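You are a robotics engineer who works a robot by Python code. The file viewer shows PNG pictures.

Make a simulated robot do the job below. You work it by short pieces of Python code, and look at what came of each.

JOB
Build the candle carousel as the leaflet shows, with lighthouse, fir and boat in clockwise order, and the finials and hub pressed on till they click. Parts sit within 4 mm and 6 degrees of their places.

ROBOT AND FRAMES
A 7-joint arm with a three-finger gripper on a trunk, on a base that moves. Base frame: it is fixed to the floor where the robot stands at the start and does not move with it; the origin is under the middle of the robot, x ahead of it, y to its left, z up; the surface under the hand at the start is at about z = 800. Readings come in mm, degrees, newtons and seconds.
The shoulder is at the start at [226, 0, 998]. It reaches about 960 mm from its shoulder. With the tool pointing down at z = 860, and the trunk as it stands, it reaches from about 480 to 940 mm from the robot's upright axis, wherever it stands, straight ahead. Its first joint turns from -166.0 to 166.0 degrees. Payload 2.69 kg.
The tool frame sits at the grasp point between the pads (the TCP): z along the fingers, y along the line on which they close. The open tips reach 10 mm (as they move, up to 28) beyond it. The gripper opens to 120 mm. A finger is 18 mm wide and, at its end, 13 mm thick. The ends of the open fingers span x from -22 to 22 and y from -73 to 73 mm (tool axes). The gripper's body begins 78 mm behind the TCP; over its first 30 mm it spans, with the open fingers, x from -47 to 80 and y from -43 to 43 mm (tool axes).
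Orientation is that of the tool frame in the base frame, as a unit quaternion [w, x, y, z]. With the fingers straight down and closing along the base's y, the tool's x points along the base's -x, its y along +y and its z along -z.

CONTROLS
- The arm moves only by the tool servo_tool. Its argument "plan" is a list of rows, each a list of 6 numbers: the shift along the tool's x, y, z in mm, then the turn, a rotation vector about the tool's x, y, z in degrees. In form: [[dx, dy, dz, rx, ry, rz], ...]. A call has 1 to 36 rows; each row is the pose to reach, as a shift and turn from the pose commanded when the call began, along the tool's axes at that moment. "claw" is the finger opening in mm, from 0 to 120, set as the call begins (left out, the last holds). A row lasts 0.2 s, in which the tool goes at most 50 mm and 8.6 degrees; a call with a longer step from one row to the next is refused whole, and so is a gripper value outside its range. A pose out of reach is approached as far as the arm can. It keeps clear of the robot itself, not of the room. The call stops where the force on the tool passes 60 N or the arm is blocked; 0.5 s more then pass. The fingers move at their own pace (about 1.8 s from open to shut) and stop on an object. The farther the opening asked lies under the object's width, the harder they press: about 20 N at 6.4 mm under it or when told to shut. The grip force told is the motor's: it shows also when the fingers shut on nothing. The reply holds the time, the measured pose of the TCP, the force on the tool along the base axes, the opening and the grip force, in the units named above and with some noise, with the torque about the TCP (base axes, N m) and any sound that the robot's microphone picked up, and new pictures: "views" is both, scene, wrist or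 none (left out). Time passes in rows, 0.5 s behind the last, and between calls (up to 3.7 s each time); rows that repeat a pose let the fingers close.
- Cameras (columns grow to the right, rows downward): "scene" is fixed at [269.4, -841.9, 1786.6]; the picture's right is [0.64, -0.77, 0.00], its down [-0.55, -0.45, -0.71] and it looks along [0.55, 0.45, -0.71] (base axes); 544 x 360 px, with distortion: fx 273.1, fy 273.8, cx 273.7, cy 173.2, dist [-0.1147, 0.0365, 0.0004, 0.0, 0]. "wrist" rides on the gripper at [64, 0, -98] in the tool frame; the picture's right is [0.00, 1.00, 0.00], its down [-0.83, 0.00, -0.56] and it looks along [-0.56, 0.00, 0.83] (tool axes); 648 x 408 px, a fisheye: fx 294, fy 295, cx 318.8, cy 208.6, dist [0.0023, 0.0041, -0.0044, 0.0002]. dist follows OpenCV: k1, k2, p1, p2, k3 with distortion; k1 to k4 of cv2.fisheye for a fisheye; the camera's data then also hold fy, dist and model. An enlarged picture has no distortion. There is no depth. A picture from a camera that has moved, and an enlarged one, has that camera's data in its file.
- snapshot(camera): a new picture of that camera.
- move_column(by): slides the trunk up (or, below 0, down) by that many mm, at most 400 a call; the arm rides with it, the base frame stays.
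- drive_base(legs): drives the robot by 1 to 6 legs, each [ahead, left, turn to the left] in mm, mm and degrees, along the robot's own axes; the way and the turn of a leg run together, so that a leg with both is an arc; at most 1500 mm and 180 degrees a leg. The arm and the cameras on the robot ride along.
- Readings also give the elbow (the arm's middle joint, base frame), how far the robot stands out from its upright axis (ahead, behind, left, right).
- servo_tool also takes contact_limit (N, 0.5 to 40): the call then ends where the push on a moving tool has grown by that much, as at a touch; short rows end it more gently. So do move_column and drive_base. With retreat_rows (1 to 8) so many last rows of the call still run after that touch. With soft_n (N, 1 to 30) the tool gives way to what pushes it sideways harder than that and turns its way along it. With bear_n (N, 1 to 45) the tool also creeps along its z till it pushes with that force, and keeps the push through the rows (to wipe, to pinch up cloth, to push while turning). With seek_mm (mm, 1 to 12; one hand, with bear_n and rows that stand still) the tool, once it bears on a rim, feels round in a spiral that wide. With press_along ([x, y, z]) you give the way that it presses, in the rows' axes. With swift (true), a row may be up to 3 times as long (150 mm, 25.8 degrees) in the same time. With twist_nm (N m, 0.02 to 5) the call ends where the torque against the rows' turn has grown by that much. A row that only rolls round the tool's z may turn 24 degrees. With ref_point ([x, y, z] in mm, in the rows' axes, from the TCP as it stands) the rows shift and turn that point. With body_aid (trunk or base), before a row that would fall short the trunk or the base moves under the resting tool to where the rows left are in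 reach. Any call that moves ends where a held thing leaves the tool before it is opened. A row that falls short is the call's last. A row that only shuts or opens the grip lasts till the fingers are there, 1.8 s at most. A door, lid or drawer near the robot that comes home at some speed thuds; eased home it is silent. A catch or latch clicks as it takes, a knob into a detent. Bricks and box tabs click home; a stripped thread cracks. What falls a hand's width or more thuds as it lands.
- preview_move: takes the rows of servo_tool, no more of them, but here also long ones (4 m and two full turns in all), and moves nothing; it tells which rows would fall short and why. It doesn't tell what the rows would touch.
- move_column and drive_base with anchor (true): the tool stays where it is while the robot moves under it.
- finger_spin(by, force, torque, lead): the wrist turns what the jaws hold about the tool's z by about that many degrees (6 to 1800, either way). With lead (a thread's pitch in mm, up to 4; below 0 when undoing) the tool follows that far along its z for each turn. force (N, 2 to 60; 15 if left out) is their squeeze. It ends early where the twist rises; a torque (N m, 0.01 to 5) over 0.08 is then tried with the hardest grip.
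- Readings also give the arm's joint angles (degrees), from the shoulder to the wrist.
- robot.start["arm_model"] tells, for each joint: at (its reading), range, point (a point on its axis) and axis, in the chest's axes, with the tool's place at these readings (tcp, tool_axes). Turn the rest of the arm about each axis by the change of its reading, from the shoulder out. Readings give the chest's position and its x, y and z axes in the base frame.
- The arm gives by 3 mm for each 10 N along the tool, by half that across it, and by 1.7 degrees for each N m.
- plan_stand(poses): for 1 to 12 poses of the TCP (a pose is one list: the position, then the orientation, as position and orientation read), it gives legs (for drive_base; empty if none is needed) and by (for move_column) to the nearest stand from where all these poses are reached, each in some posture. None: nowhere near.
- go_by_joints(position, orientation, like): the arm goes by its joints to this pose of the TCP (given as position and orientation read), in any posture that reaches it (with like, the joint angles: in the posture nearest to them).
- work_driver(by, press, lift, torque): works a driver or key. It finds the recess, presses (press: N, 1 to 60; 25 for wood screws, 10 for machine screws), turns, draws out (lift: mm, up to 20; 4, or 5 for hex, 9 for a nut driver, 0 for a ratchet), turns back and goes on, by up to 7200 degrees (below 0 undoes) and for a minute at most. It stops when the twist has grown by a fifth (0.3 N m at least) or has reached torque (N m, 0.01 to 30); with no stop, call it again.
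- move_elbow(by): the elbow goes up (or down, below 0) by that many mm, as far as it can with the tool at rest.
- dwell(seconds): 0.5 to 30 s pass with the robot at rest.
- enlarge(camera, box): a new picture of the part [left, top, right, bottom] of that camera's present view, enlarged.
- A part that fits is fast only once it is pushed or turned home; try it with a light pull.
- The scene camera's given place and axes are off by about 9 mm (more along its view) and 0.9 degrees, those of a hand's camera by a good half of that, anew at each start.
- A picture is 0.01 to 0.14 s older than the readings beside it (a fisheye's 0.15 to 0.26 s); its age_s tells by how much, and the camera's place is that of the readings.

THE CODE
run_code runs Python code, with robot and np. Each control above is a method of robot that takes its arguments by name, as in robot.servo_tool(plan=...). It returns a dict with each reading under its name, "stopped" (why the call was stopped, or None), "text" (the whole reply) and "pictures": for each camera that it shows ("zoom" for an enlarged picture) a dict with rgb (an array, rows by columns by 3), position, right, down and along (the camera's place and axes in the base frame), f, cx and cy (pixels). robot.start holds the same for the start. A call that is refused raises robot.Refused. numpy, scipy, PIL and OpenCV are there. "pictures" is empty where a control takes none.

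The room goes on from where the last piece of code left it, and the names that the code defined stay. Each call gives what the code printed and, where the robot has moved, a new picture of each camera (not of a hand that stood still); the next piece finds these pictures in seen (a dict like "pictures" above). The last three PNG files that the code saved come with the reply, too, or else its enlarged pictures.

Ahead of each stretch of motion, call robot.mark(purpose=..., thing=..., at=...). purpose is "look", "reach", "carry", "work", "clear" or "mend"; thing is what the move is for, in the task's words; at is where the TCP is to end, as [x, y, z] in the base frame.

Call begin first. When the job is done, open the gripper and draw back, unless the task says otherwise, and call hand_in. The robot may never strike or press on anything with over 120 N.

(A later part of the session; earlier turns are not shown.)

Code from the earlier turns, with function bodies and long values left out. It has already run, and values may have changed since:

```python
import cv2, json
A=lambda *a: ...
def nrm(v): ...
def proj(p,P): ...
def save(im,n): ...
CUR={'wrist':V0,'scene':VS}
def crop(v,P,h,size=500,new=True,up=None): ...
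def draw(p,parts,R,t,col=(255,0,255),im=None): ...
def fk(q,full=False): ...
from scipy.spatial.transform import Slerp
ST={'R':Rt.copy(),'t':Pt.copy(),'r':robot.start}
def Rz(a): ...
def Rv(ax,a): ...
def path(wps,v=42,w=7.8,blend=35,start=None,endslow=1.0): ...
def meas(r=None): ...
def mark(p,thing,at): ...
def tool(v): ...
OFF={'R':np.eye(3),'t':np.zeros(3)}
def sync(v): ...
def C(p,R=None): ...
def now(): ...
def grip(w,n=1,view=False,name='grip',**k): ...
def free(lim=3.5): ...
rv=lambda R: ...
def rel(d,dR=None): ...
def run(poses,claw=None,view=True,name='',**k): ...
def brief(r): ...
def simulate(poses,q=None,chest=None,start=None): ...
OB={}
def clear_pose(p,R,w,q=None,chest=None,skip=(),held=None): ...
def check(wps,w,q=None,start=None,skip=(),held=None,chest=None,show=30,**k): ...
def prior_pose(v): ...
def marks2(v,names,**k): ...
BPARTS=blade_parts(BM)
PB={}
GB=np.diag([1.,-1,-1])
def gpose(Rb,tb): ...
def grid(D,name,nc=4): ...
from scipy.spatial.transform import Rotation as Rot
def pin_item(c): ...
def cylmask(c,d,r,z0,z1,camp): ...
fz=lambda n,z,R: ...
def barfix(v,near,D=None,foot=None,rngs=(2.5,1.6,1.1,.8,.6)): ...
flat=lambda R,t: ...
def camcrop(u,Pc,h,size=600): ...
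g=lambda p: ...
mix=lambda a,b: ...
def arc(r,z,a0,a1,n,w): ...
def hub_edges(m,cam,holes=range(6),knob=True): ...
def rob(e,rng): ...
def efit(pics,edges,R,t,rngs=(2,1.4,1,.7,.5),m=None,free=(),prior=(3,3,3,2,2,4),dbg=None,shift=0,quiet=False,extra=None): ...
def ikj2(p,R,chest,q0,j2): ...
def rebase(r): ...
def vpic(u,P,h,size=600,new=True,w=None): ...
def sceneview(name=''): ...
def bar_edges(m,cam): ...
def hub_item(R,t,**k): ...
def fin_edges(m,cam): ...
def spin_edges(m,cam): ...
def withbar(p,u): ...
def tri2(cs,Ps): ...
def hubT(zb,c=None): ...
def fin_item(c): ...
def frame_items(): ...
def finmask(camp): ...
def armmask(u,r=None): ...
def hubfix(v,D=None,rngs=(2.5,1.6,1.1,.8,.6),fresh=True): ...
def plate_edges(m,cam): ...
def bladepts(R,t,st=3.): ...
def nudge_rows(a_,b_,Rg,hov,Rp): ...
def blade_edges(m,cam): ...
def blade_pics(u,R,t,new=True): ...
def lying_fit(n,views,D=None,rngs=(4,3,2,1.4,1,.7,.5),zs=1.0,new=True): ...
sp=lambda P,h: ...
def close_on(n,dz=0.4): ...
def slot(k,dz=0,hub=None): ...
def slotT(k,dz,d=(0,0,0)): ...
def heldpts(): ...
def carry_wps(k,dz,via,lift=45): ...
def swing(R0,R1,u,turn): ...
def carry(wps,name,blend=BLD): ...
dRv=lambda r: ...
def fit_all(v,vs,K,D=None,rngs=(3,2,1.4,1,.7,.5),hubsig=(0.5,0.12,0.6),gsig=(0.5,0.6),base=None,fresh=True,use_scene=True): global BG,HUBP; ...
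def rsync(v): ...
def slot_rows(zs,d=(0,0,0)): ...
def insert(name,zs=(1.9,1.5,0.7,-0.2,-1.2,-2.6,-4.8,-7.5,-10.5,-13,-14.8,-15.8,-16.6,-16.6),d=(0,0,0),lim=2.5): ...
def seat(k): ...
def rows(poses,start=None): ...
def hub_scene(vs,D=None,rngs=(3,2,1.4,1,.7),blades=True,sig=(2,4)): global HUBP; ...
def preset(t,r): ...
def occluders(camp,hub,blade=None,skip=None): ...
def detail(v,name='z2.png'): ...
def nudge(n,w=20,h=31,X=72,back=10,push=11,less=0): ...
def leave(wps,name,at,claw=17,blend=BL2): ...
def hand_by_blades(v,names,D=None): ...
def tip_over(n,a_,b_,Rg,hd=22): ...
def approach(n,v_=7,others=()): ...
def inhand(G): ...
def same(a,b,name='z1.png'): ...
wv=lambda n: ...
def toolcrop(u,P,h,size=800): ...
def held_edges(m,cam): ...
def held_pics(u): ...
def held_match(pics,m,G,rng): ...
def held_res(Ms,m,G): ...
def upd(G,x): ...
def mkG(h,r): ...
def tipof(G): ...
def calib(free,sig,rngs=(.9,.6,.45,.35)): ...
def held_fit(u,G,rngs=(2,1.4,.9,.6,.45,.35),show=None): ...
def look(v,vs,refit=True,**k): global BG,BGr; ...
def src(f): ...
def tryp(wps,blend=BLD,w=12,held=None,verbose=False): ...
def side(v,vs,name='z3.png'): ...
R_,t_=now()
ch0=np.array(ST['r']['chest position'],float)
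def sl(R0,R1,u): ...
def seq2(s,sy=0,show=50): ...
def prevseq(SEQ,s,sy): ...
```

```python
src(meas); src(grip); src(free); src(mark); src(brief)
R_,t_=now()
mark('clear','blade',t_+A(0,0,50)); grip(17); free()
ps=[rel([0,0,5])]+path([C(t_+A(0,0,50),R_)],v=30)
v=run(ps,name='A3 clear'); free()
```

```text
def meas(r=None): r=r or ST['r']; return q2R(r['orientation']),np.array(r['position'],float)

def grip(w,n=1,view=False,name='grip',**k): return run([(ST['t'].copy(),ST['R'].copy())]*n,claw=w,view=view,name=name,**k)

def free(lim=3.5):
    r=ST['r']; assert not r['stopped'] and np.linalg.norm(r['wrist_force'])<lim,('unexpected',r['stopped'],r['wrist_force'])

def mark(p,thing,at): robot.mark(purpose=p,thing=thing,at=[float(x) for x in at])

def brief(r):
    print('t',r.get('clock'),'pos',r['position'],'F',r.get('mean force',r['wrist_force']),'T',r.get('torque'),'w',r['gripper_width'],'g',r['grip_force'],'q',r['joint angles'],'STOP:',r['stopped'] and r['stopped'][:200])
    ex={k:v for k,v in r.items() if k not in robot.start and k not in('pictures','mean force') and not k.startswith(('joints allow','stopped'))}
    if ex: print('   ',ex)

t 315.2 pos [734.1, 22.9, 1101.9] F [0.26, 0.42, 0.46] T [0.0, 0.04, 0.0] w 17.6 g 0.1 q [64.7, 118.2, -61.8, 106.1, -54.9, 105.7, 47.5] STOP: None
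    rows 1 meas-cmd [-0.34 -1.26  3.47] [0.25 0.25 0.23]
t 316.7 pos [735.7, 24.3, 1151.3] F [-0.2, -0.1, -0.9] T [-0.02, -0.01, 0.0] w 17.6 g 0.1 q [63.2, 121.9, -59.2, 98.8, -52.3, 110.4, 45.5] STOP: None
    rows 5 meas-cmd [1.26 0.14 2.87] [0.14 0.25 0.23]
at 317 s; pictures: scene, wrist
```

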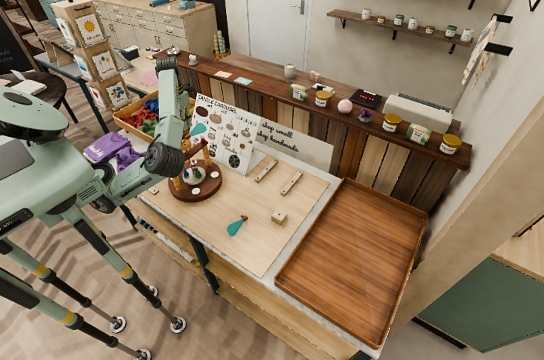

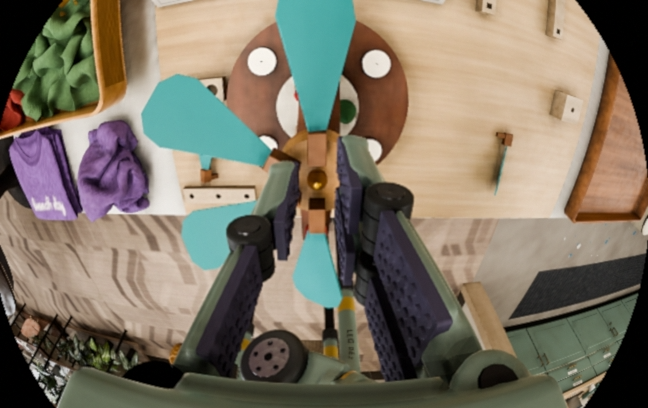

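```python
prior_pose(v); marks2(v,['tnl','tnr','tfl','tfr','k1','k2','k4','k3','k5','k6']); sync(v)
R,t=PB['B1']; vB0=v
im1=draw(crop(v,t+R@A(10,0,3),30,600),BPARTS,R,t)
p=crop(v,A(590,300,830),120,600); im2=p['rgb'].copy()
for n,col in (('cloth',(255,255,0)),('crate',(0,255,255))):
    for q in proj(p,OB[n][:,:3]): cv2.circle(im2,(int(q[0]),int(q[1])),2,col,-1)
    print(n,OB[n].min(0),OB[n].max(0),len(OB[n]))
save(np.hstack([im1,im2]),'z1.png')
mark('reach','blade',now()[1]-A(210,110,0))
Rm0,tm0=meas(); r=robot.drive_base(legs=[[-210,-110,0]]); ST['r']=r; Rm,tm=meas(); brief(r)
ST['t']=ST['t']+tm-tm0; ST['R']=Rm@Rm0.T@ST['R']; CUR['wrist']=CUR['scene']=None
print(tm-tm0,rv(Rm@Rm0.T),r['robot x, y, heading'],r['chest position'],r['chest axes'])
```

```text
pnp ['tnl', 'tfl', 'tfr', 'k4'] ['k1:out', 'k2:out', 'k3:out', 'k5:out', 'k6:out'] d [ 1.14 -0.88  1.19 -0.17 -0.17 -0.1 ] res [2.   0.85 0.5  0.02]
  !! doubtful ['tnl', 'tfl'] [ 1.51 -0.95  1.42]
  vis tool [ 736.73   24.06 1151.2 ] off [ 2.28 -0.11  2.77] [0.27 0.22 0.36]
cloth [500. 300. 865.   0.] [680. 520. 865.   0.] 143
crate [700. 290. 925.   0.] [1050.  650.  925.    0.] 380
t 318.7 pos [528.8, -86.0, 1152.8] F [0.5, -0.8, 0.3] T [0.06, -0.02, 0.03] w 17.6 g 0.1 q [63.2, 121.9, -59.2, 98.8, -52.3, 110.4, 45.5] STOP: None
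[-206.9 -110.3    1.5] [0.11 0.01 0.  ] [-86.7, -75.4, 0.3] [38.8, -77.0, 1034.9] [[1.0, 0.0034, 0.0005], [-0.0034, 1.0, 0.0002], [-0.0005, -0.0002, 1.0]]
at 319 s; pictures: scene, wrist, z1.png
```

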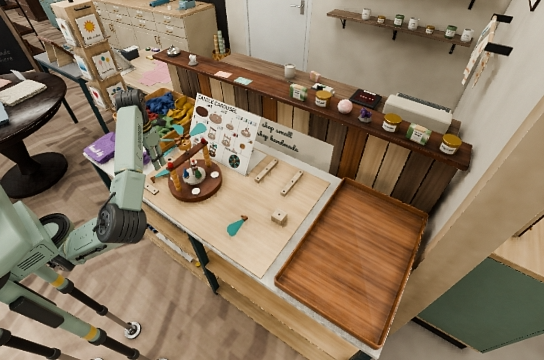

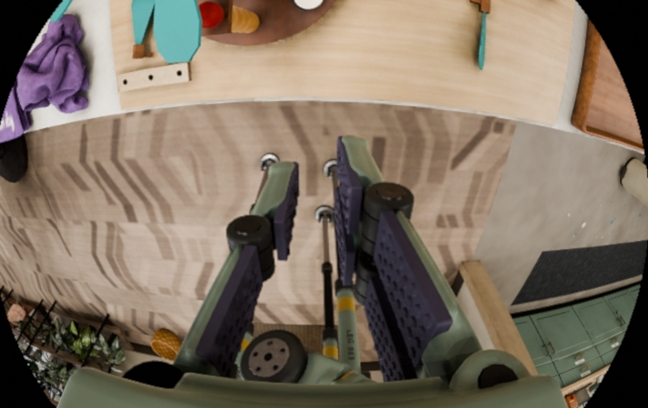

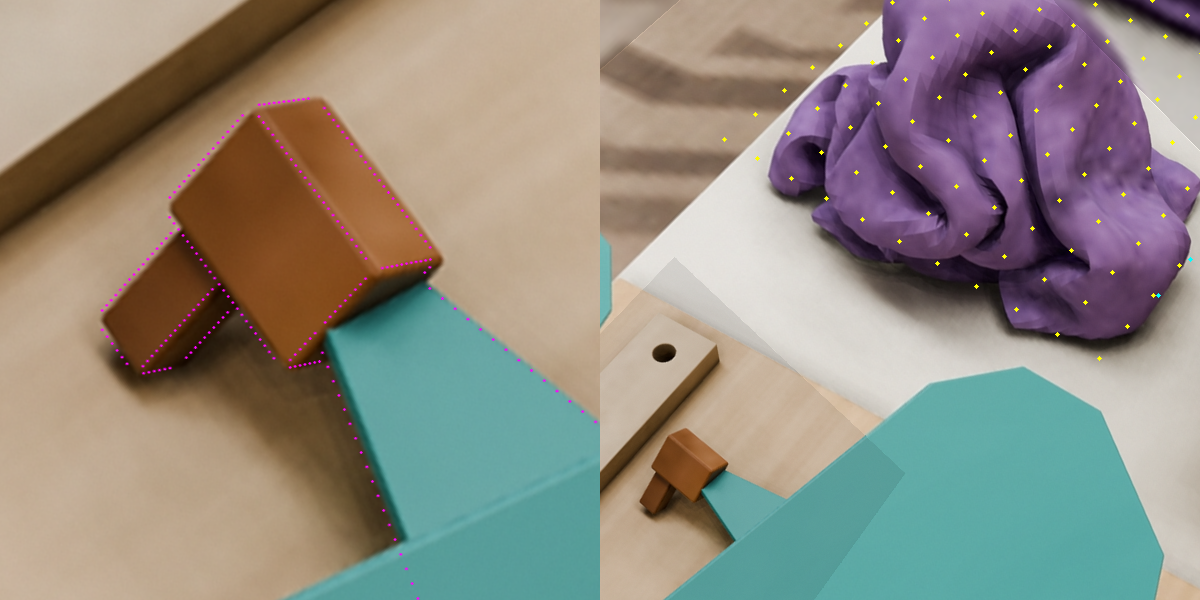

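```python
vs=sceneview('after drive2'); D=[]
hub_scene(vs,D)
lying_fit('B1',[vs],D,zs=1.0)
grid(D,'z1.png')
p1=crop(vB0,A(740,360,880),130,700,new=False); p2=crop(vs,A(700,330,880),170,700)
ims=[]
for p in (p1,p2):
    im=p['rgb'].copy()
    for n,col in (('cloth',(255,255,0)),('crate',(0,255,255))):
        for q in proj(p,OB[n][:,:3]): cv2.circle(im,(int(q[0]),int(q[1])),2,col,-1)
    ims.append(im)
save(np.hstack(ims),'z2.png')
```

```text
efit [ 708.43   21.23 1064.1 ] az 66.04 tilt [-0.25  0.47] rms 0.047 n [148]  
  blade 2 off [ 0.15 -0.07  0.91] turn [-0.81  4.35 -1.65]
  blade 1 off [0.12 0.07 1.29] turn [-1.98  2.46  0.65]
  blade 0 off [-0.04  0.02  0.77] turn [-0.78  2.23  0.14]
  blade 5 off [ 0.1  -0.03  1.08] turn [ 0.28  1.91 -0.69]
  efit [570.16 186.17 824.24] az -0.08 tilt [ 7.93 35.51] rms 0.036 n [73, 73]  
   up [-0.17 -0.61  0.77] height err 0.05
at 319 s; pictures: z1.png, z2.png
```

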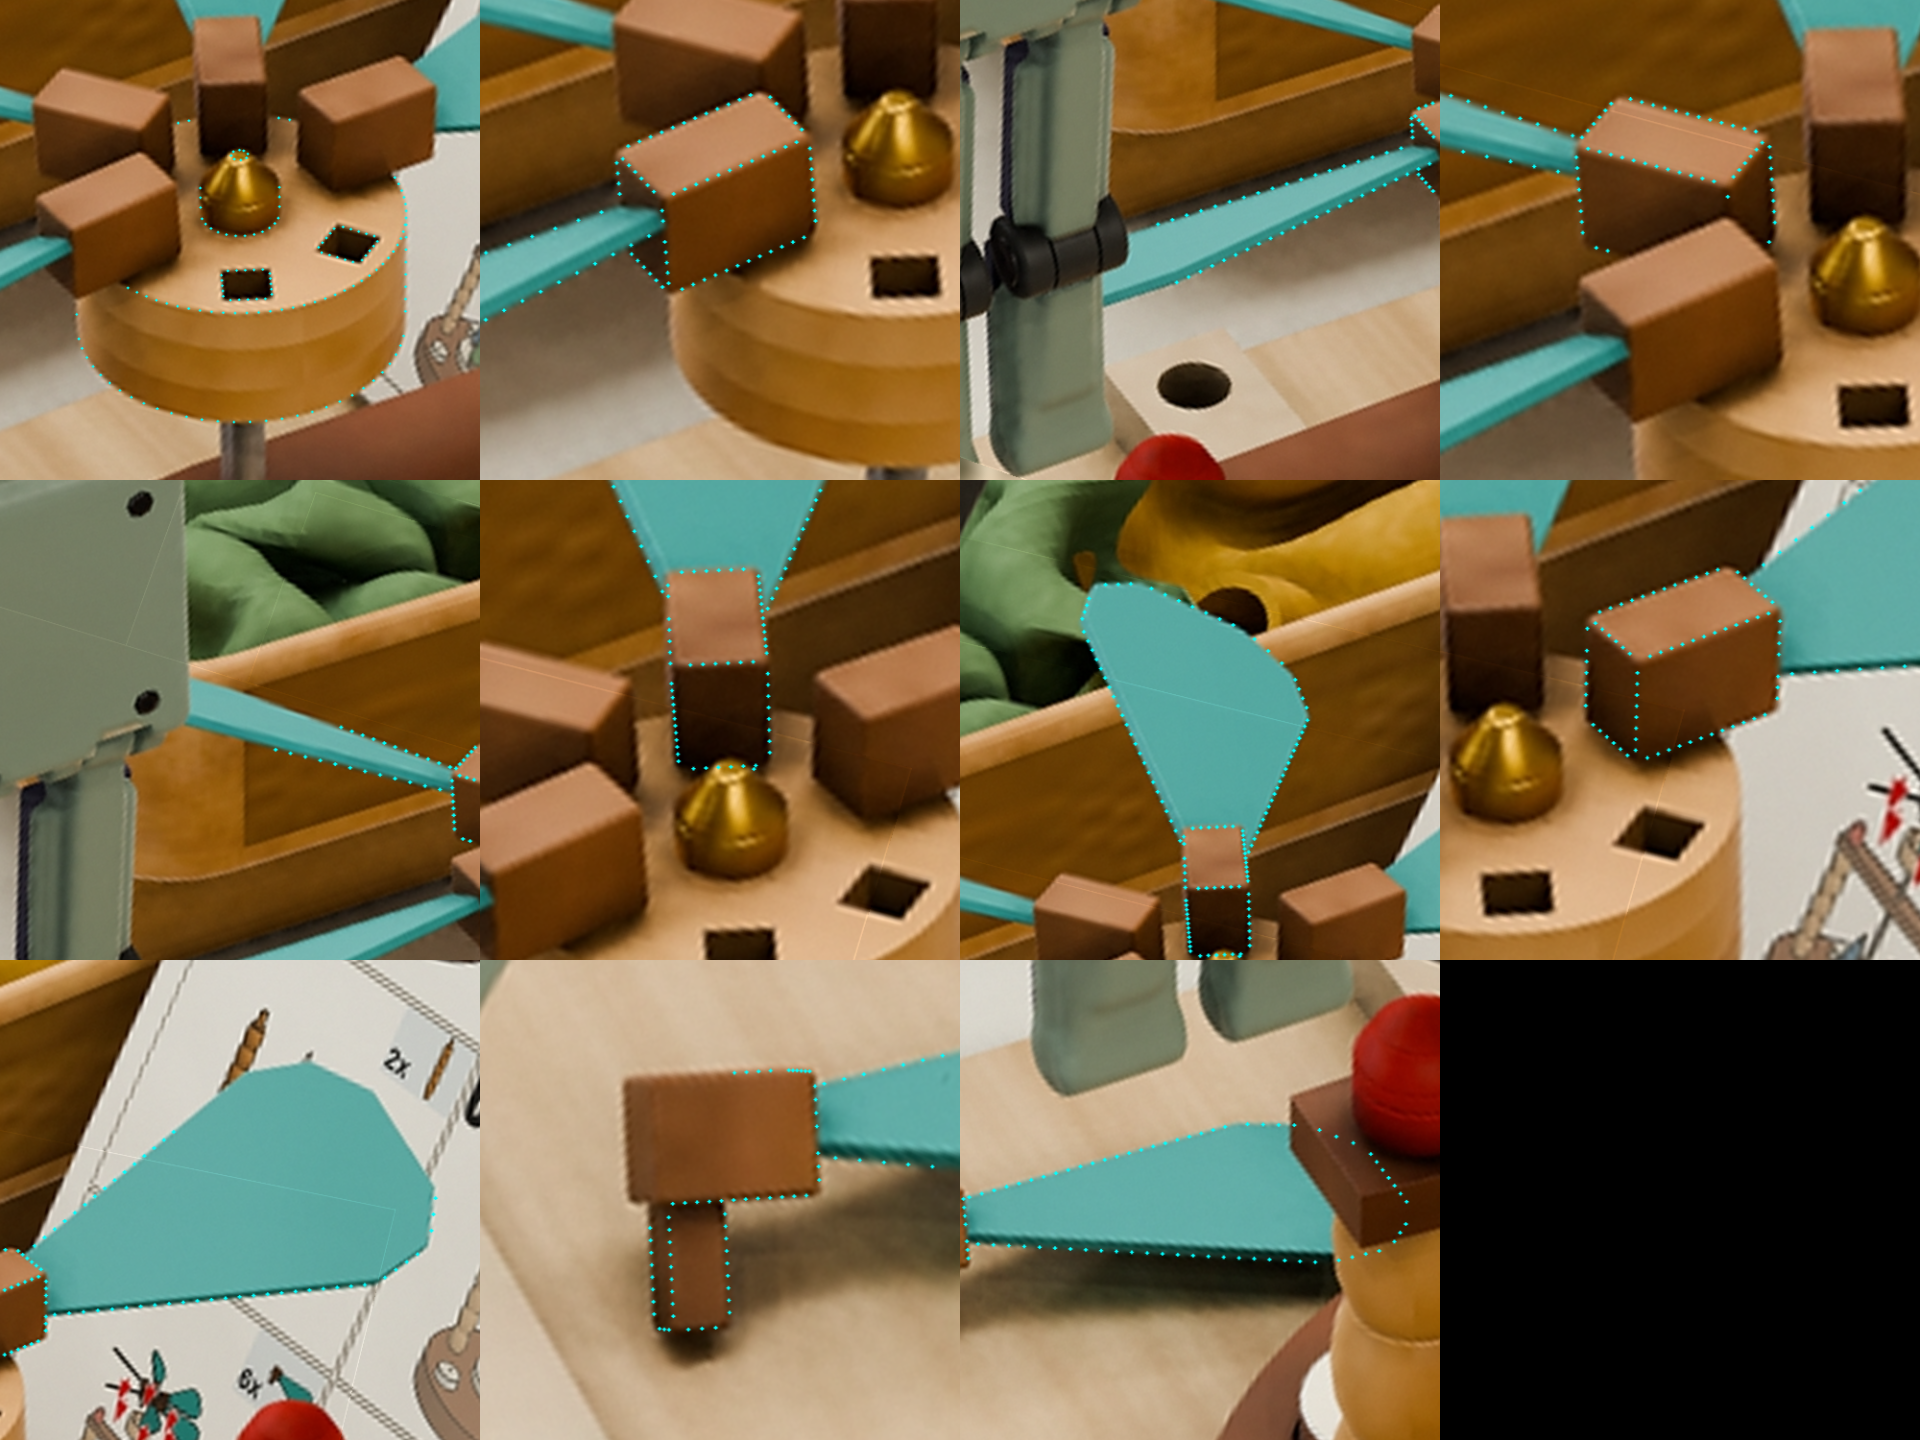

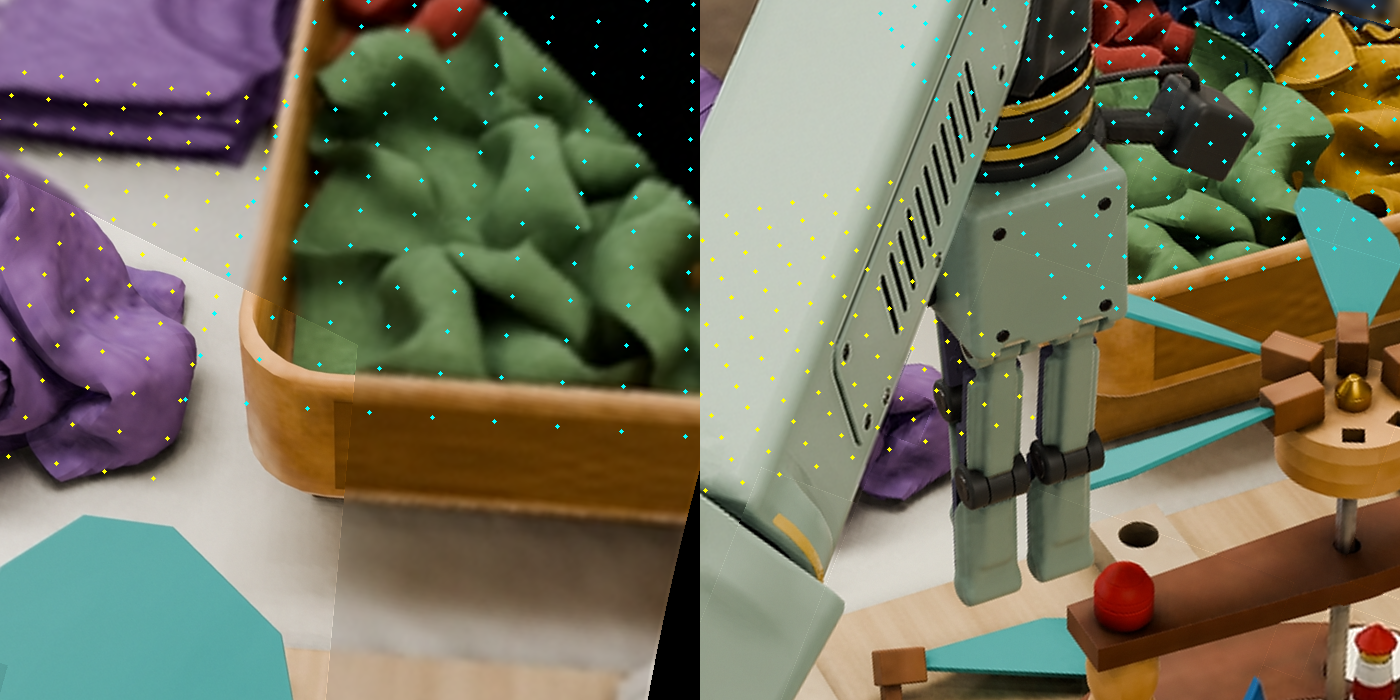

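```python
preset((1.8,0.3,0),(0.3,0.4,0.3)); R_,t_=now()
pB,RB=gpose(*PB['B1']); hovB=pB-RB[:,2]*24
wps=[(A(530,215,1135),sl(R_,RB,.08)),(A(562,240,960),sl(R_,RB,.65)),(hovB-RB[:,2]*25,RB),(hovB,RB)]
bl=[130,70,15]
check(wps+[(pB,RB)],20,blend=bl+[3],skip=('B1',),show=70)
ps=path([C(*w) for w in wps],blend=bl,endslow=2); print(len(ps),robot.preview_move(plan=rows(ps))['text'])
for (p,R),(q,e) in zip(ps,simulate(ps)):
    print(p.round(),q.round(),round(e,1),{k:(round(d),n) for k,(d,n) in clear_pose(p+OFF['t'],R,20,q,np.array(ST['r']['chest position']),(),None).items() if d<55})
```

```text
rows 16 err 0.1 q [ -14.  108. -120.   66.  -65.  111.   67.] margin [103.   0.  27.  48.  97.   0.  99.] maxstep 11.0 elbow [ 470.   37. 1127.]
    {'finger': (4, 'table', 15), 'camera': (12, 'crate', 14), 'body': (16, 'cloth', 15), 'link': (29, 'cloth', 13), 'knuckle': (30, 'table', 15), 'forearm': (41, 's1', 15), 'elbow': (48, 's2', 15), 'box': (54, 'cloth', 15), 'housing': (63, 'cloth', 15)}
16 every row is in reach
[ 528.  -70. 1149.] [ 61. 123. -60.  99. -52. 109.  48.] 0.1 {}
[ 528.  -32. 1147.] [ 56. 124. -61.  99. -51. 109.  52.] 0.0 {}
[ 528.   10. 1145.] [ 49. 124. -62.  98. -52. 109.  58.] 0.0 {'finger': (52, 's2')}
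[ 528.   52. 1143.] [ 41. 124. -64.  96. -53. 109.  63.] 0.0 {}
[ 528.   94. 1141.] [ 33. 124. -67.  93. -54. 110.  67.] 0.0 {}
[ 529.  135. 1135.] [ 26. 124. -70.  90. -56. 110.  70.] 0.0 {}
[ 531.  174. 1121.] [ 19. 124. -74.  87. -57. 109.  72.] 0.0 {}
[ 535.  207. 1096.] [ 10. 123. -81.  83. -59. 109.  73.] 0.0 {}
[ 542.  225. 1059.] [  4. 121. -87.  79. -61. 111.  73.] 0.0 {}
[ 550.  231. 1018.] [ -1. 118. -93.  77. -63. 112.  73.] 0.0 {}
[558. 236. 978.] [ -5. 114. -98.  74. -65. 114.  73.] 0.0 {}
[569. 239. 938.] [ -10.  112. -105.   68.  -67.  115.   70.] 0.0 {}
[581. 239. 907.] [ -16.  110. -115.   61.  -65.  115.   66.] 0.0 {'finger': (50, 'cloth'), 'knuckle': (42, 'cloth'), 'link': (49, 'cloth'), 'camera': (29, 'crate')}
[587. 234. 885.] [ -19.  109. -121.   58.  -64.  115.   64.] 0.0 {'finger': (36, 'B1'), 'knuckle': (31, 'cloth'), 'link': (31, 'cloth'), 'body': (45, 'cloth'), 'camera': (13, 'crate')}
[585. 226. 873.] [ -18.  109. -121.   61.  -64.  113.   65.] 0.1 {'finger': (21, 'B1'), 'knuckle': (30, 'cloth'), 'link': (29, 'cloth'), 'body': (35, 'cloth'), 'camera': (12, 'crate')}
[584. 223. 869.] [ -17.  109. -121.   62.  -64.  113.   65.] 0.0 {'finger': (16, 'B1'), 'knuckle': (31, 'cloth'), 'link': (29, 'cloth'), 'body': (30, 'cloth'), 'camera': (12, 'crate')}
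at 319 s; pictures: scene, wrist
```

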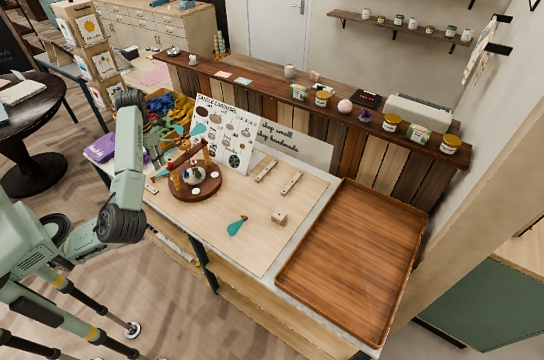

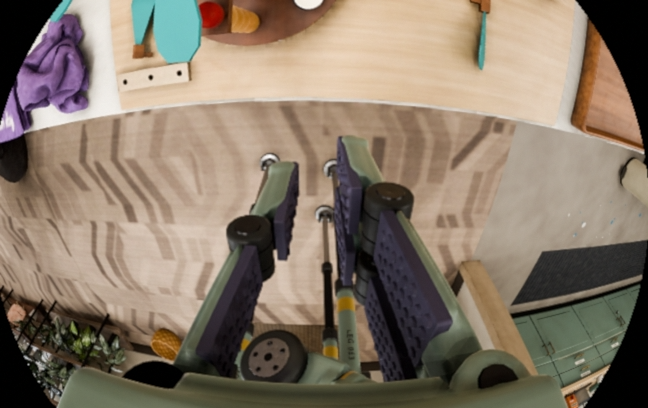

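```python
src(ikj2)
ch=np.array(ST['r']['chest position'],float); qf=simulate(ps)[-1][0]
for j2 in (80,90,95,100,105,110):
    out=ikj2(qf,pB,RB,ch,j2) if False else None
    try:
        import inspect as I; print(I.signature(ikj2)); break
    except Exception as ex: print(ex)
```

```text
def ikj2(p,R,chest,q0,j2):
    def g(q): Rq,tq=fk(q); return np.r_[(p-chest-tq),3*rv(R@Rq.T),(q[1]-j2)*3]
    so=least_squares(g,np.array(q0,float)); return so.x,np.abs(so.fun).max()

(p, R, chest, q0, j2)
at 319 s; pictures: none, as the robot has not moved
```

```python
for j2 in (80,90,95,100,105,110):
    q,e=ikj2(pB,RB,ch,qf,j2); P=fk(q,True)[2]+ch
    print(j2,q.round(),round(e,1),P[3].round(),{k:(round(d),n) for k,(d,n) in clear_pose(pB,RB,20,q,ch,('B1',),None).items() if k in('elbow','forearm','upper','wrist')})
```

```text
80 [ -10.   80.  -75.   66. -109.  139.   68.] 0.0 [483.  21. 982.] {'wrist': (86, 'crate'), 'forearm': (45, 'bar'), 'elbow': (45, 's2'), 'upper': (58, 'bar')}
90 [ -9.  90. -90.  66. -92. 129.  71.] 0.0 [ 489.   15. 1035.] {'wrist': (86, 'crate'), 'forearm': (27, 's2'), 'elbow': (30, 's2'), 'upper': (38, 's2')}
95 [-10.  95. -98.  66. -84. 124.  71.] 0.0 [ 487.   17. 1061.] {'wrist': (86, 'crate'), 'forearm': (22, 's1'), 'elbow': (31, 's2'), 'upper': (36, 's2')}
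100 [ -11.  100. -106.   66.  -77.  119.   70.] 0.0 [ 483.   22. 1088.] {'wrist': (86, 'crate'), 'forearm': (23, 's1'), 'elbow': (31, 's2'), 'upper': (44, 's2')}
105 [ -13.  105. -115.   66.  -69.  114.   68.] 0.0 [ 475.   31. 1114.] {'wrist': (86, 'crate'), 'forearm': (33, 's1'), 'elbow': (40, 's2'), 'upper': (61, 's2')}
110 [ -16.  110. -125.   66.  -61.  109.   65.] 0.0 [ 463.   44. 1139.] {'wrist': (87, 'crate'), 'forearm': (51, 's1'), 'elbow': (59, 's2'), 'upper': (85, 's2')}
at 319 s; pictures: none, as the robot has not moved
```

```python
mark('reach','blade',hovB)
v=run(ps+[ps[-1]],claw=20,name='B1 hover'); free(); vs=sceneview('B1 hover'); D=[]
prior_pose(v); sync(v)
R,t=PB['B1']
grid([draw(crop(u,t+R@A(48,0,3),72,800),BPARTS,R,t) for u in (v,vs)]+[draw(crop(v,t+R@A(8,0,8),30,800),BPARTS,R,t)],'z2.png')
print(ST['r']['elbow'],ST['r']['chest position'])
```

```text
t 322.2 pos [581.3, 223.9, 870.2] F [-0.5, -0.1, 0.0] T [-0.01, 0.01, 0.01] w 20.2 g 0.2 q [-16.3, 108.6, -120.2, 62.8, -64.2, 112.9, 65.8] STOP: None
    rows 17 meas-cmd [-3.16  1.23  1.47] [0.18 0.17 0.48]
  vis tool [582.02 223.83 869.93] off [-2.44  1.17  1.2 ] [0.26 0.16 0.63]
[463.4, 54.6, 1134.5] [38.9, -75.8, 1036.8]
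at 322 s; pictures: scene, wrist, z2.png
```

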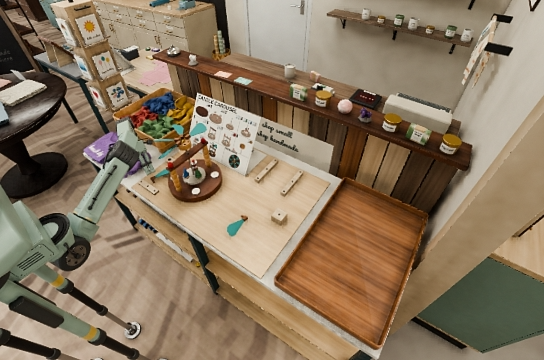

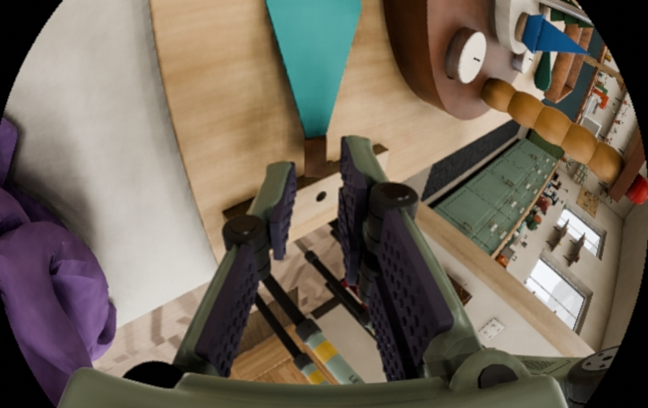

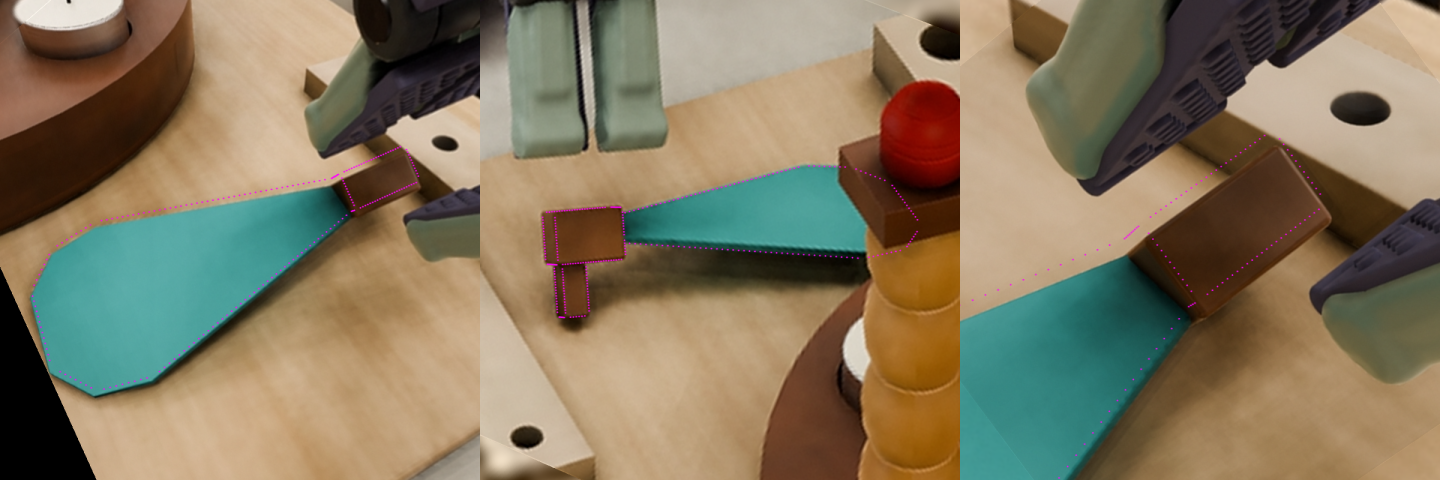

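```python
D=[]; hand_by_blades(v,['B1'],D)
R,t=PB['B1']; Rt,tt=tool(v); print('hand in blade frame',(tt-t)@R,rv(R.T@Rt@GB.T))
grid(D,'z2.png')
assert abs(((tt-t)@R)[1])<4
v=approach('B1')
```

```text
joint: shift [-0.74 -1.73  0.73] [-0.01  0.06  0.05] rms 0.087
  vis tool [581.28 222.1  870.66] off [-3.19 -0.56  1.93] [0.25 0.23 0.68]
hand in blade frame [ 2.75 -1.32 59.67] [-0.11 -0.37  0.18]
t 323.9 pos [583.6, 210.4, 851.3] F [0.4, -0.1, 0.1] T [-0.02, 0.01, 0.01] w 20.2 g 0.1 q [-14.5, 107.5, -120.8, 64.7, -64.7, 111.2, 66.4] STOP: None
    rows 7 meas-cmd [-2.53  1.75  3.05] [-0.07  0.35  0.15]
  joint: shift [ 0.44 -1.97 -0.05] [-0.    0.02  0.02] rms 0.09
  vis tool [585.07 208.3  851.2 ] off [-1.06 -0.35  2.95] [-0.11  0.47  0.41]
hand in the blade frame, off by [ 1.92 -0.68  1.2 ] [-0.31  0.39 -0.11]
at 324 s; pictures: scene, wrist, z2.png, z1.png
```

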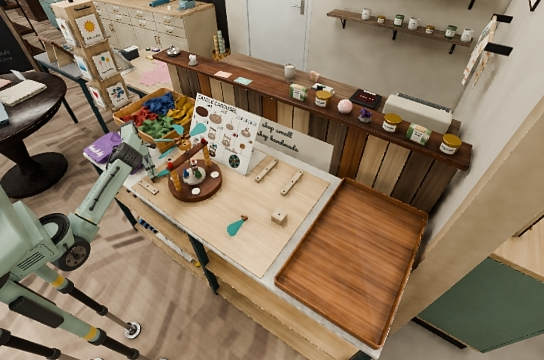

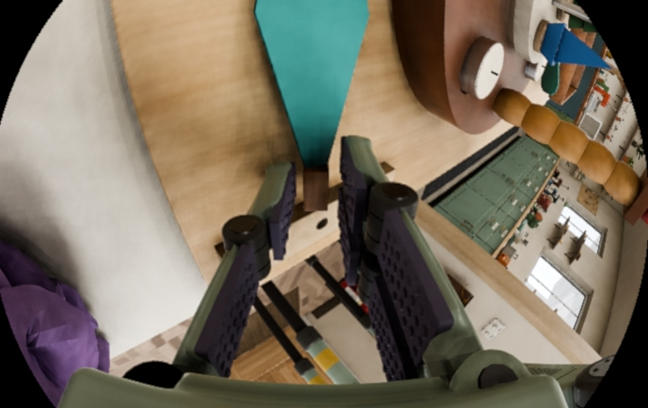

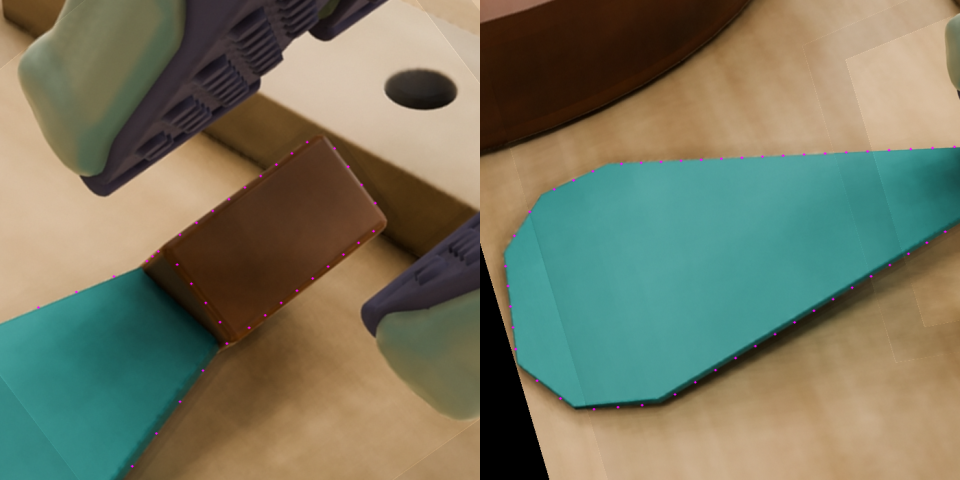

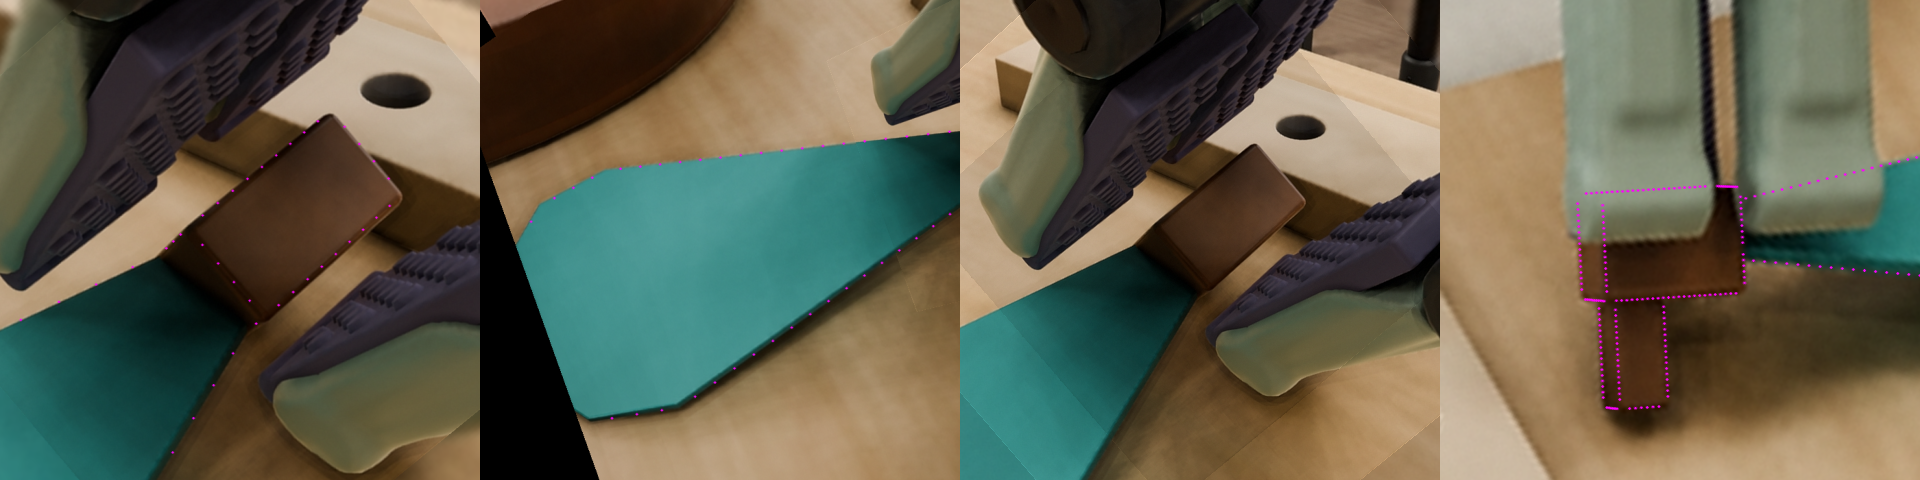

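```python
D=[]; R,t=lying_fit('B1',[v],D,rngs=(2,1.4,1,.7,.5),zs=2.0); Rt,tt=tool(v); print('hand in blade frame',(tt-t)@R,rv(R.T@Rt@GB.T)); grid(D,'z1.png')
```

```text
efit [570.47 186.53 824.51] az -0.18 tilt [ 7.96 35.55] rms 0.072 n [55, 60]  
   up [-0.17 -0.61  0.77] height err 0.32
hand in blade frame [ 9.64 -0.78 36.13] [-0.26  0.35 -0.01]
at 324 s; pictures: z1.png
```

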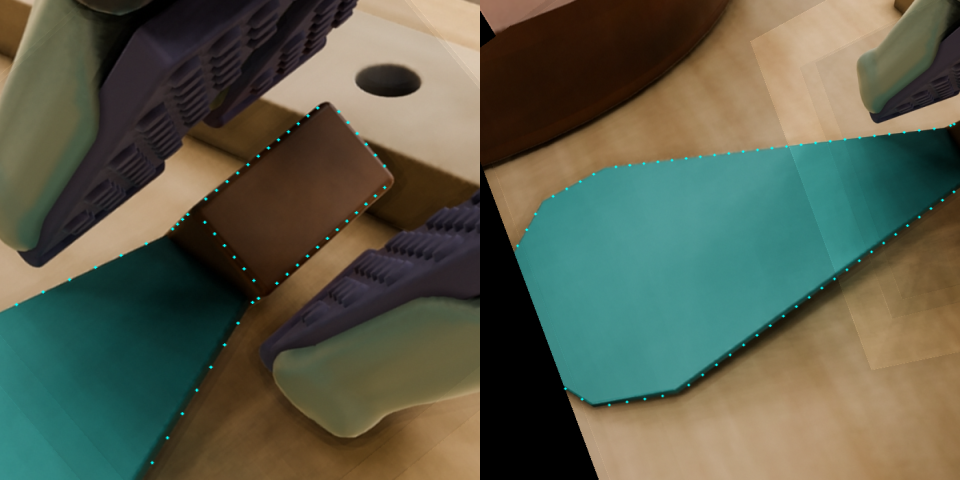

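```python
v,vs,BG=close_on('B1',0.1); print(BG)
```

```text
t 325.0 pos [581.2, 210.4, 850.0] F [-0.02, 0.32, -0.17] T [0.01, 0.01, 0.0] w 12.3 g 19.4 q [-14.2, 107.8, -120.6, 65.8, -64.6, 110.6, 67.3] STOP: None
    rows 5 meas-cmd [-3.14  1.52  2.43] [0.01 0.09 0.13]
  vis tool [581.57 210.84 849.99] off [-2.77  1.96  2.42] [-0.03  0.22  0.31]
  efit [568.7  189.37 824.13] az -0.49 tilt [ 7.77 35.75] rms 0.047 n [21, 50]  
   up [-0.17 -0.62  0.77] height err -0.06
hand in the blade frame [ 8.2  -0.41 35.05] [0.35 0.04 0.31]
(array([[ 1.  ,  0.01, -0.  ],
       [ 0.01, -1.  , -0.01],
       [-0.  ,  0.01, -1.  ]]), array([-8.18, -0.24, 35.05]))
at 325 s; pictures: scene, wrist, z1.png
```

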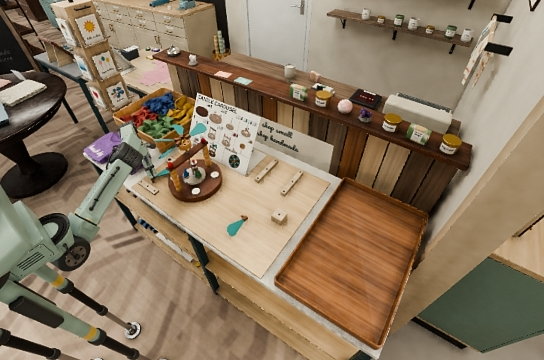

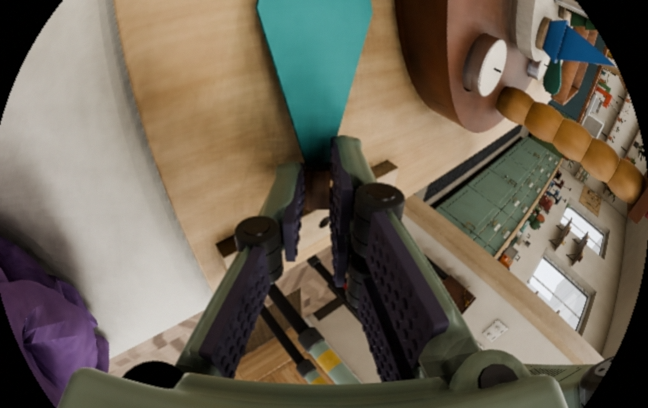

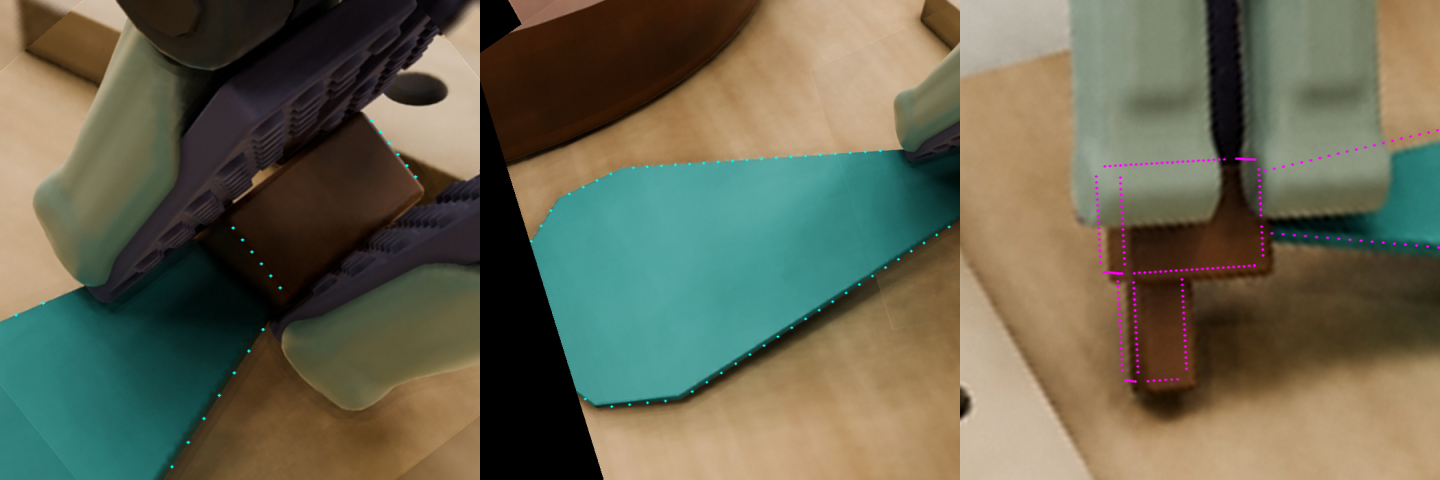

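```python
OB.pop('B1'); K=4; BGr=BG
R_,t_=now(); preset((0.3,-0.8,1.2),(0.2,0.4,0.35))
P4,R4=slotT(K,7); print(P4)
wps=[(t_+A(-6,8,42),R_),(A(530,222,985),sl(R_,Rz(8)@GB,.55)),(A(525,205,1185),Rz(0)@GB),(P4+A(-25,22,48),Rz(-46)@GB),(P4+A(0,0,18),R4),(P4,R4)]
bl=[20,70,70,25,9]
check(wps,12,held=heldpts(),blend=bl,show=50)
d=nrm(wps[0][0]-t_); ps=[rel(d*4)]+path([C(*w) for w in wps],blend=bl,v=40,endslow=2.5); ps+=[ps[-1]]*3
print(len(ps),robot.preview_move(plan=rows(ps))['text'])
for (p,R),(q,e) in zip(ps,simulate(ps)):
    print(p.round(),q.round(),round(e,1),{k:(round(d),n) for k,(d,n) in clear_pose(p+OFF['t'],R,12,q,np.array(ST['r']['chest position']),(),heldpts()).items() if d<55})
```

```text
[ 725.02   -2.13 1122.27]
 rows 18 err 0.2 q [ 24. 120. -84.  55. -68. 110.  90.] margin [140.   0.  27.  50.  96.   0.  82.] maxstep 9.0 elbow [ 436. -172. 1218.]
    {'held': (7, 'hub', 17), 'finger': (11, 'table', 0), 'camera': (13, 'crate', 0), 'body': (20, 'cloth', 0), 'link': (31, 'cloth', 0), 'knuckle': (38, 'table', 0), 'forearm': (47, 's1', 0)}
24 every row is in reach
[584. 210. 851.] [ -14.  108. -121.   66.  -65.  111.   67.] 0.0 {'finger': (9, 'table'), 'knuckle': (35, 'table'), 'link': (31, 'cloth'), 'body': (18, 'cloth'), 'camera': (11, 'crate'), 'forearm': (43, 's1'), 'elbow': (51, 's2'), 'held': (32, 'base')}
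[582. 212. 860.] [ -14.  109. -120.   66.  -64.  111.   67.] 0.0 {'finger': (17, 'table'), 'knuckle': (44, 'table'), 'link': (34, 'cloth'), 'body': (25, 'cloth'), 'camera': (15, 'crate'), 'forearm': (48, 's1'), 'elbow': (54, 's2'), 'held': (30, 'base')}
[573. 219. 893.] [ -15.  111. -119.   66.  -62.  113.   68.] 0.0 {'finger': (51, 'table'), 'knuckle': (54, 'cloth'), 'link': (49, 'cloth'), 'camera': (30, 'crate'), 'held': (41, 'base')}
[558. 221. 926.] [  -9.  117. -113.   75.  -59.  108.   70.] 0.0 {}
[543. 222. 960.] [  -3.  122. -107.   82.  -57.  104.   72.] 0.0 {}
[533. 221. 998.] [  3. 124. -99.  85. -56. 102.  73.] 0.0 {}
[ 529.  218. 1038.] [  7. 124. -91.  85. -56. 105.  75.] 0.0 {}
[ 527.  215. 1077.] [  9. 124. -85.  84. -57. 107.  76.] 0.0 {}
[ 526.  212. 1116.] [ 11. 124. -79.  82. -57. 110.  77.] 0.0 {}
[ 531.  202. 1154.] [ 13. 124. -73.  79. -58. 112.  77.] 0.0 {}
[ 548.  182. 1175.] [ 15. 124. -70.  76. -59. 114.  79.] 0.0 {}
[ 572.  156. 1180.] [ 17. 124. -71.  73. -60. 115.  82.] 0.0 {}
[ 599.  127. 1178.] [ 20. 124. -72.  71. -61. 115.  83.] 0.0 {}
[ 626.   99. 1175.] [ 21. 123. -74.  68. -63. 115.  84.] 0.0 {'held': (44, 's1')}
[ 653.   70. 1173.] [ 22. 123. -76.  63. -64. 115.  85.] 0.0 {'held': (42, 's1')}
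[ 679.   42. 1171.] [ 22. 123. -79.  58. -66. 115.  85.] 0.0 {'held': (42, 's1')}
[ 701.   20. 1164.] [ 22. 123. -81.  54. -67. 115.  86.] 0.0 {'held': (34, 's2')}
[ 716.    6. 1150.] [ 23. 121. -83.  53. -68. 113.  88.] 0.2 {'finger': (42, 's2'), 'held': (22, 's5')}
[ 724.   -1. 1136.] [ 23. 120. -83.  53. -69. 112.  90.] 0.1 {'finger': (28, 's5'), 'held': (10, 's5')}
[ 725.   -1. 1125.] [ 24. 119. -83.  55. -69. 111.  91.] 0.1 {'finger': (18, 's5'), 'held': (8, 's5')}
[ 725.   -1. 1121.] [ 25. 119. -83.  56. -69. 110.  91.] 0.0 {'finger': (14, 's5'), 'held': (7, 'hub')}
[ 725.   -1. 1121.] [ 25. 119. -83.  56. -69. 110.  91.] 0.0 {'finger': (14, 's5'), 'held': (7, 'hub')}
[ 725.   -1. 1121.] [ 25. 119. -83.  56. -69. 110.  91.] 0.0 {'finger': (14, 's5'), 'held': (7, 'hub')}
[ 725.   -1. 1121.] [ 25. 119. -83.  56. -69. 110.  91.] 0.0 {'finger': (14, 's5'), 'held': (7, 'hub')}
at 325 s; pictures: scene, wrist
```

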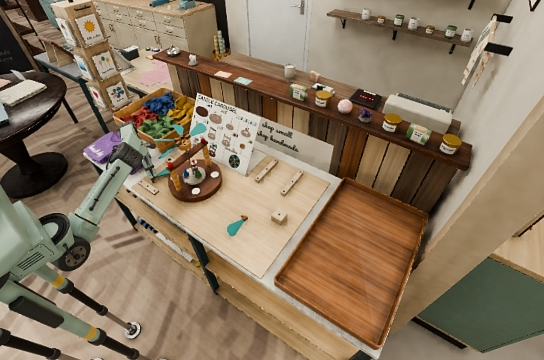

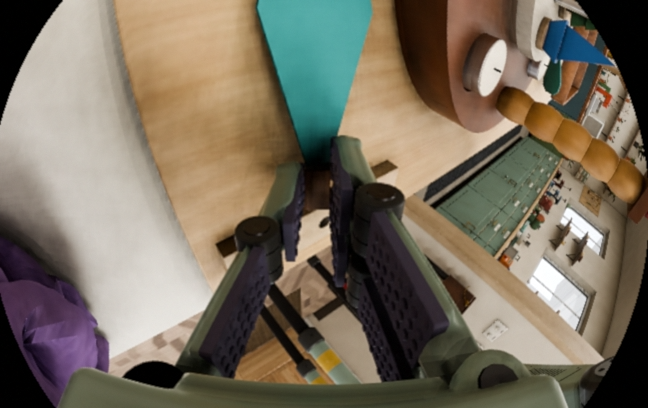

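```python
Py=lambda a:Rv(A(0,1,0),a)
wps=[(t_+A(-6,8,42),R_),(A(530,222,985),sl(R_,Rz(8)@GB,.55)),(A(525,205,1180),Py(-5)@GB),(P4+A(-25,22,44),Py(-4)@Rz(-46)@GB),(P4+A(0,0,18),R4),(P4,R4)]
check(wps,12,held=heldpts(),blend=bl,show=50)
d=nrm(wps[0][0]-t_); ps=[rel(d*4)]+path([C(*w) for w in wps],blend=bl,v=40,endslow=2.5); ps+=[ps[-1]]*3
txt=robot.preview_move(plan=rows(ps))['text']; print(txt); assert 'every row' in txt
S=simulate(ps); print([int(q[5]) for q,e in S]); cl=[round(clear_pose(p+OFF['t'],R,12,None,None,(),heldpts())['held'][0]) for p,R in ps]; print(cl)
assert min(cl[3:16])>28
v,vs=carry(wps,'B1 over',blend=bl)
e=look(v,vs); side(v,vs)
```

```text
rows 18 err 0.2 q [ 24. 118. -82.  55. -71. 112.  91.] margin [139.   0.  27.  51.  93.   2.  81.] maxstep 9.0 elbow [ 440. -173. 1211.]
    {'held': (7, 'hub', 17), 'finger': (11, 'table', 0), 'camera': (13, 'crate', 0), 'body': (20, 'cloth', 0), 'link': (31, 'cloth', 0), 'knuckle': (38, 'table', 0), 'forearm': (47, 's1', 0)}
every row is in reach
[110, 111, 113, 108, 103, 102, 104, 106, 108, 110, 111, 112, 112, 111, 111, 112, 111, 112, 112, 111, 111, 111, 111, 111]
[32, 30, 41, 68, 85, 99, 89, 66, 64, 73, 72, 66, 50, 38, 38, 37, 30, 20, 10, 8, 7, 7, 7, 7]
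t 329.9 pos [724.4, -1.0, 1122.6] F [0.06, 0.06, 0.07] T [0.02, 0.0, 0.04] w 12.3 g 20.2 q [24.4, 117.8, -80.8, 55.5, -71.2, 112.0, 91.1] STOP: None
    rows 24 meas-cmd [-0.32  0.33  1.53] [0.44 0.4  0.16]
  held [ 7.95 -0.49 34.96] [ 0.37 -0.25  0.4 ] tip [-8.17 -0.22 50.78] rms 0.037
  pnp ['tnr', 'tfl'] ['tfr:rej', 'k1:out', 'k2:out', 'k4:out'] d [ 0.35  0.01 -1.23  0.09 -0.03 -0.03] res [0.13 0.12]
  tool [ 1.14 -0.81 -0.51  0.13  0.26 -0.09] hub [ 708.39   21.32 1064.11] 66.1 in hand [ 0.  0.  0. -0. -0.  0.] [ 8.04 -0.29 34.96] rms 0.08
  PEG TIP from the hole (out, ccw, up) [0.15 0.33 5.43] turn [-0.    0.56 -0.03]
  vis tool [ 725.65   -2.12 1120.57] off [ 0.93 -0.79 -0.49] [0.37 0.54 0.47]
at 330 s; pictures: scene, wrist, z1.png, z2.png, z3.png
```

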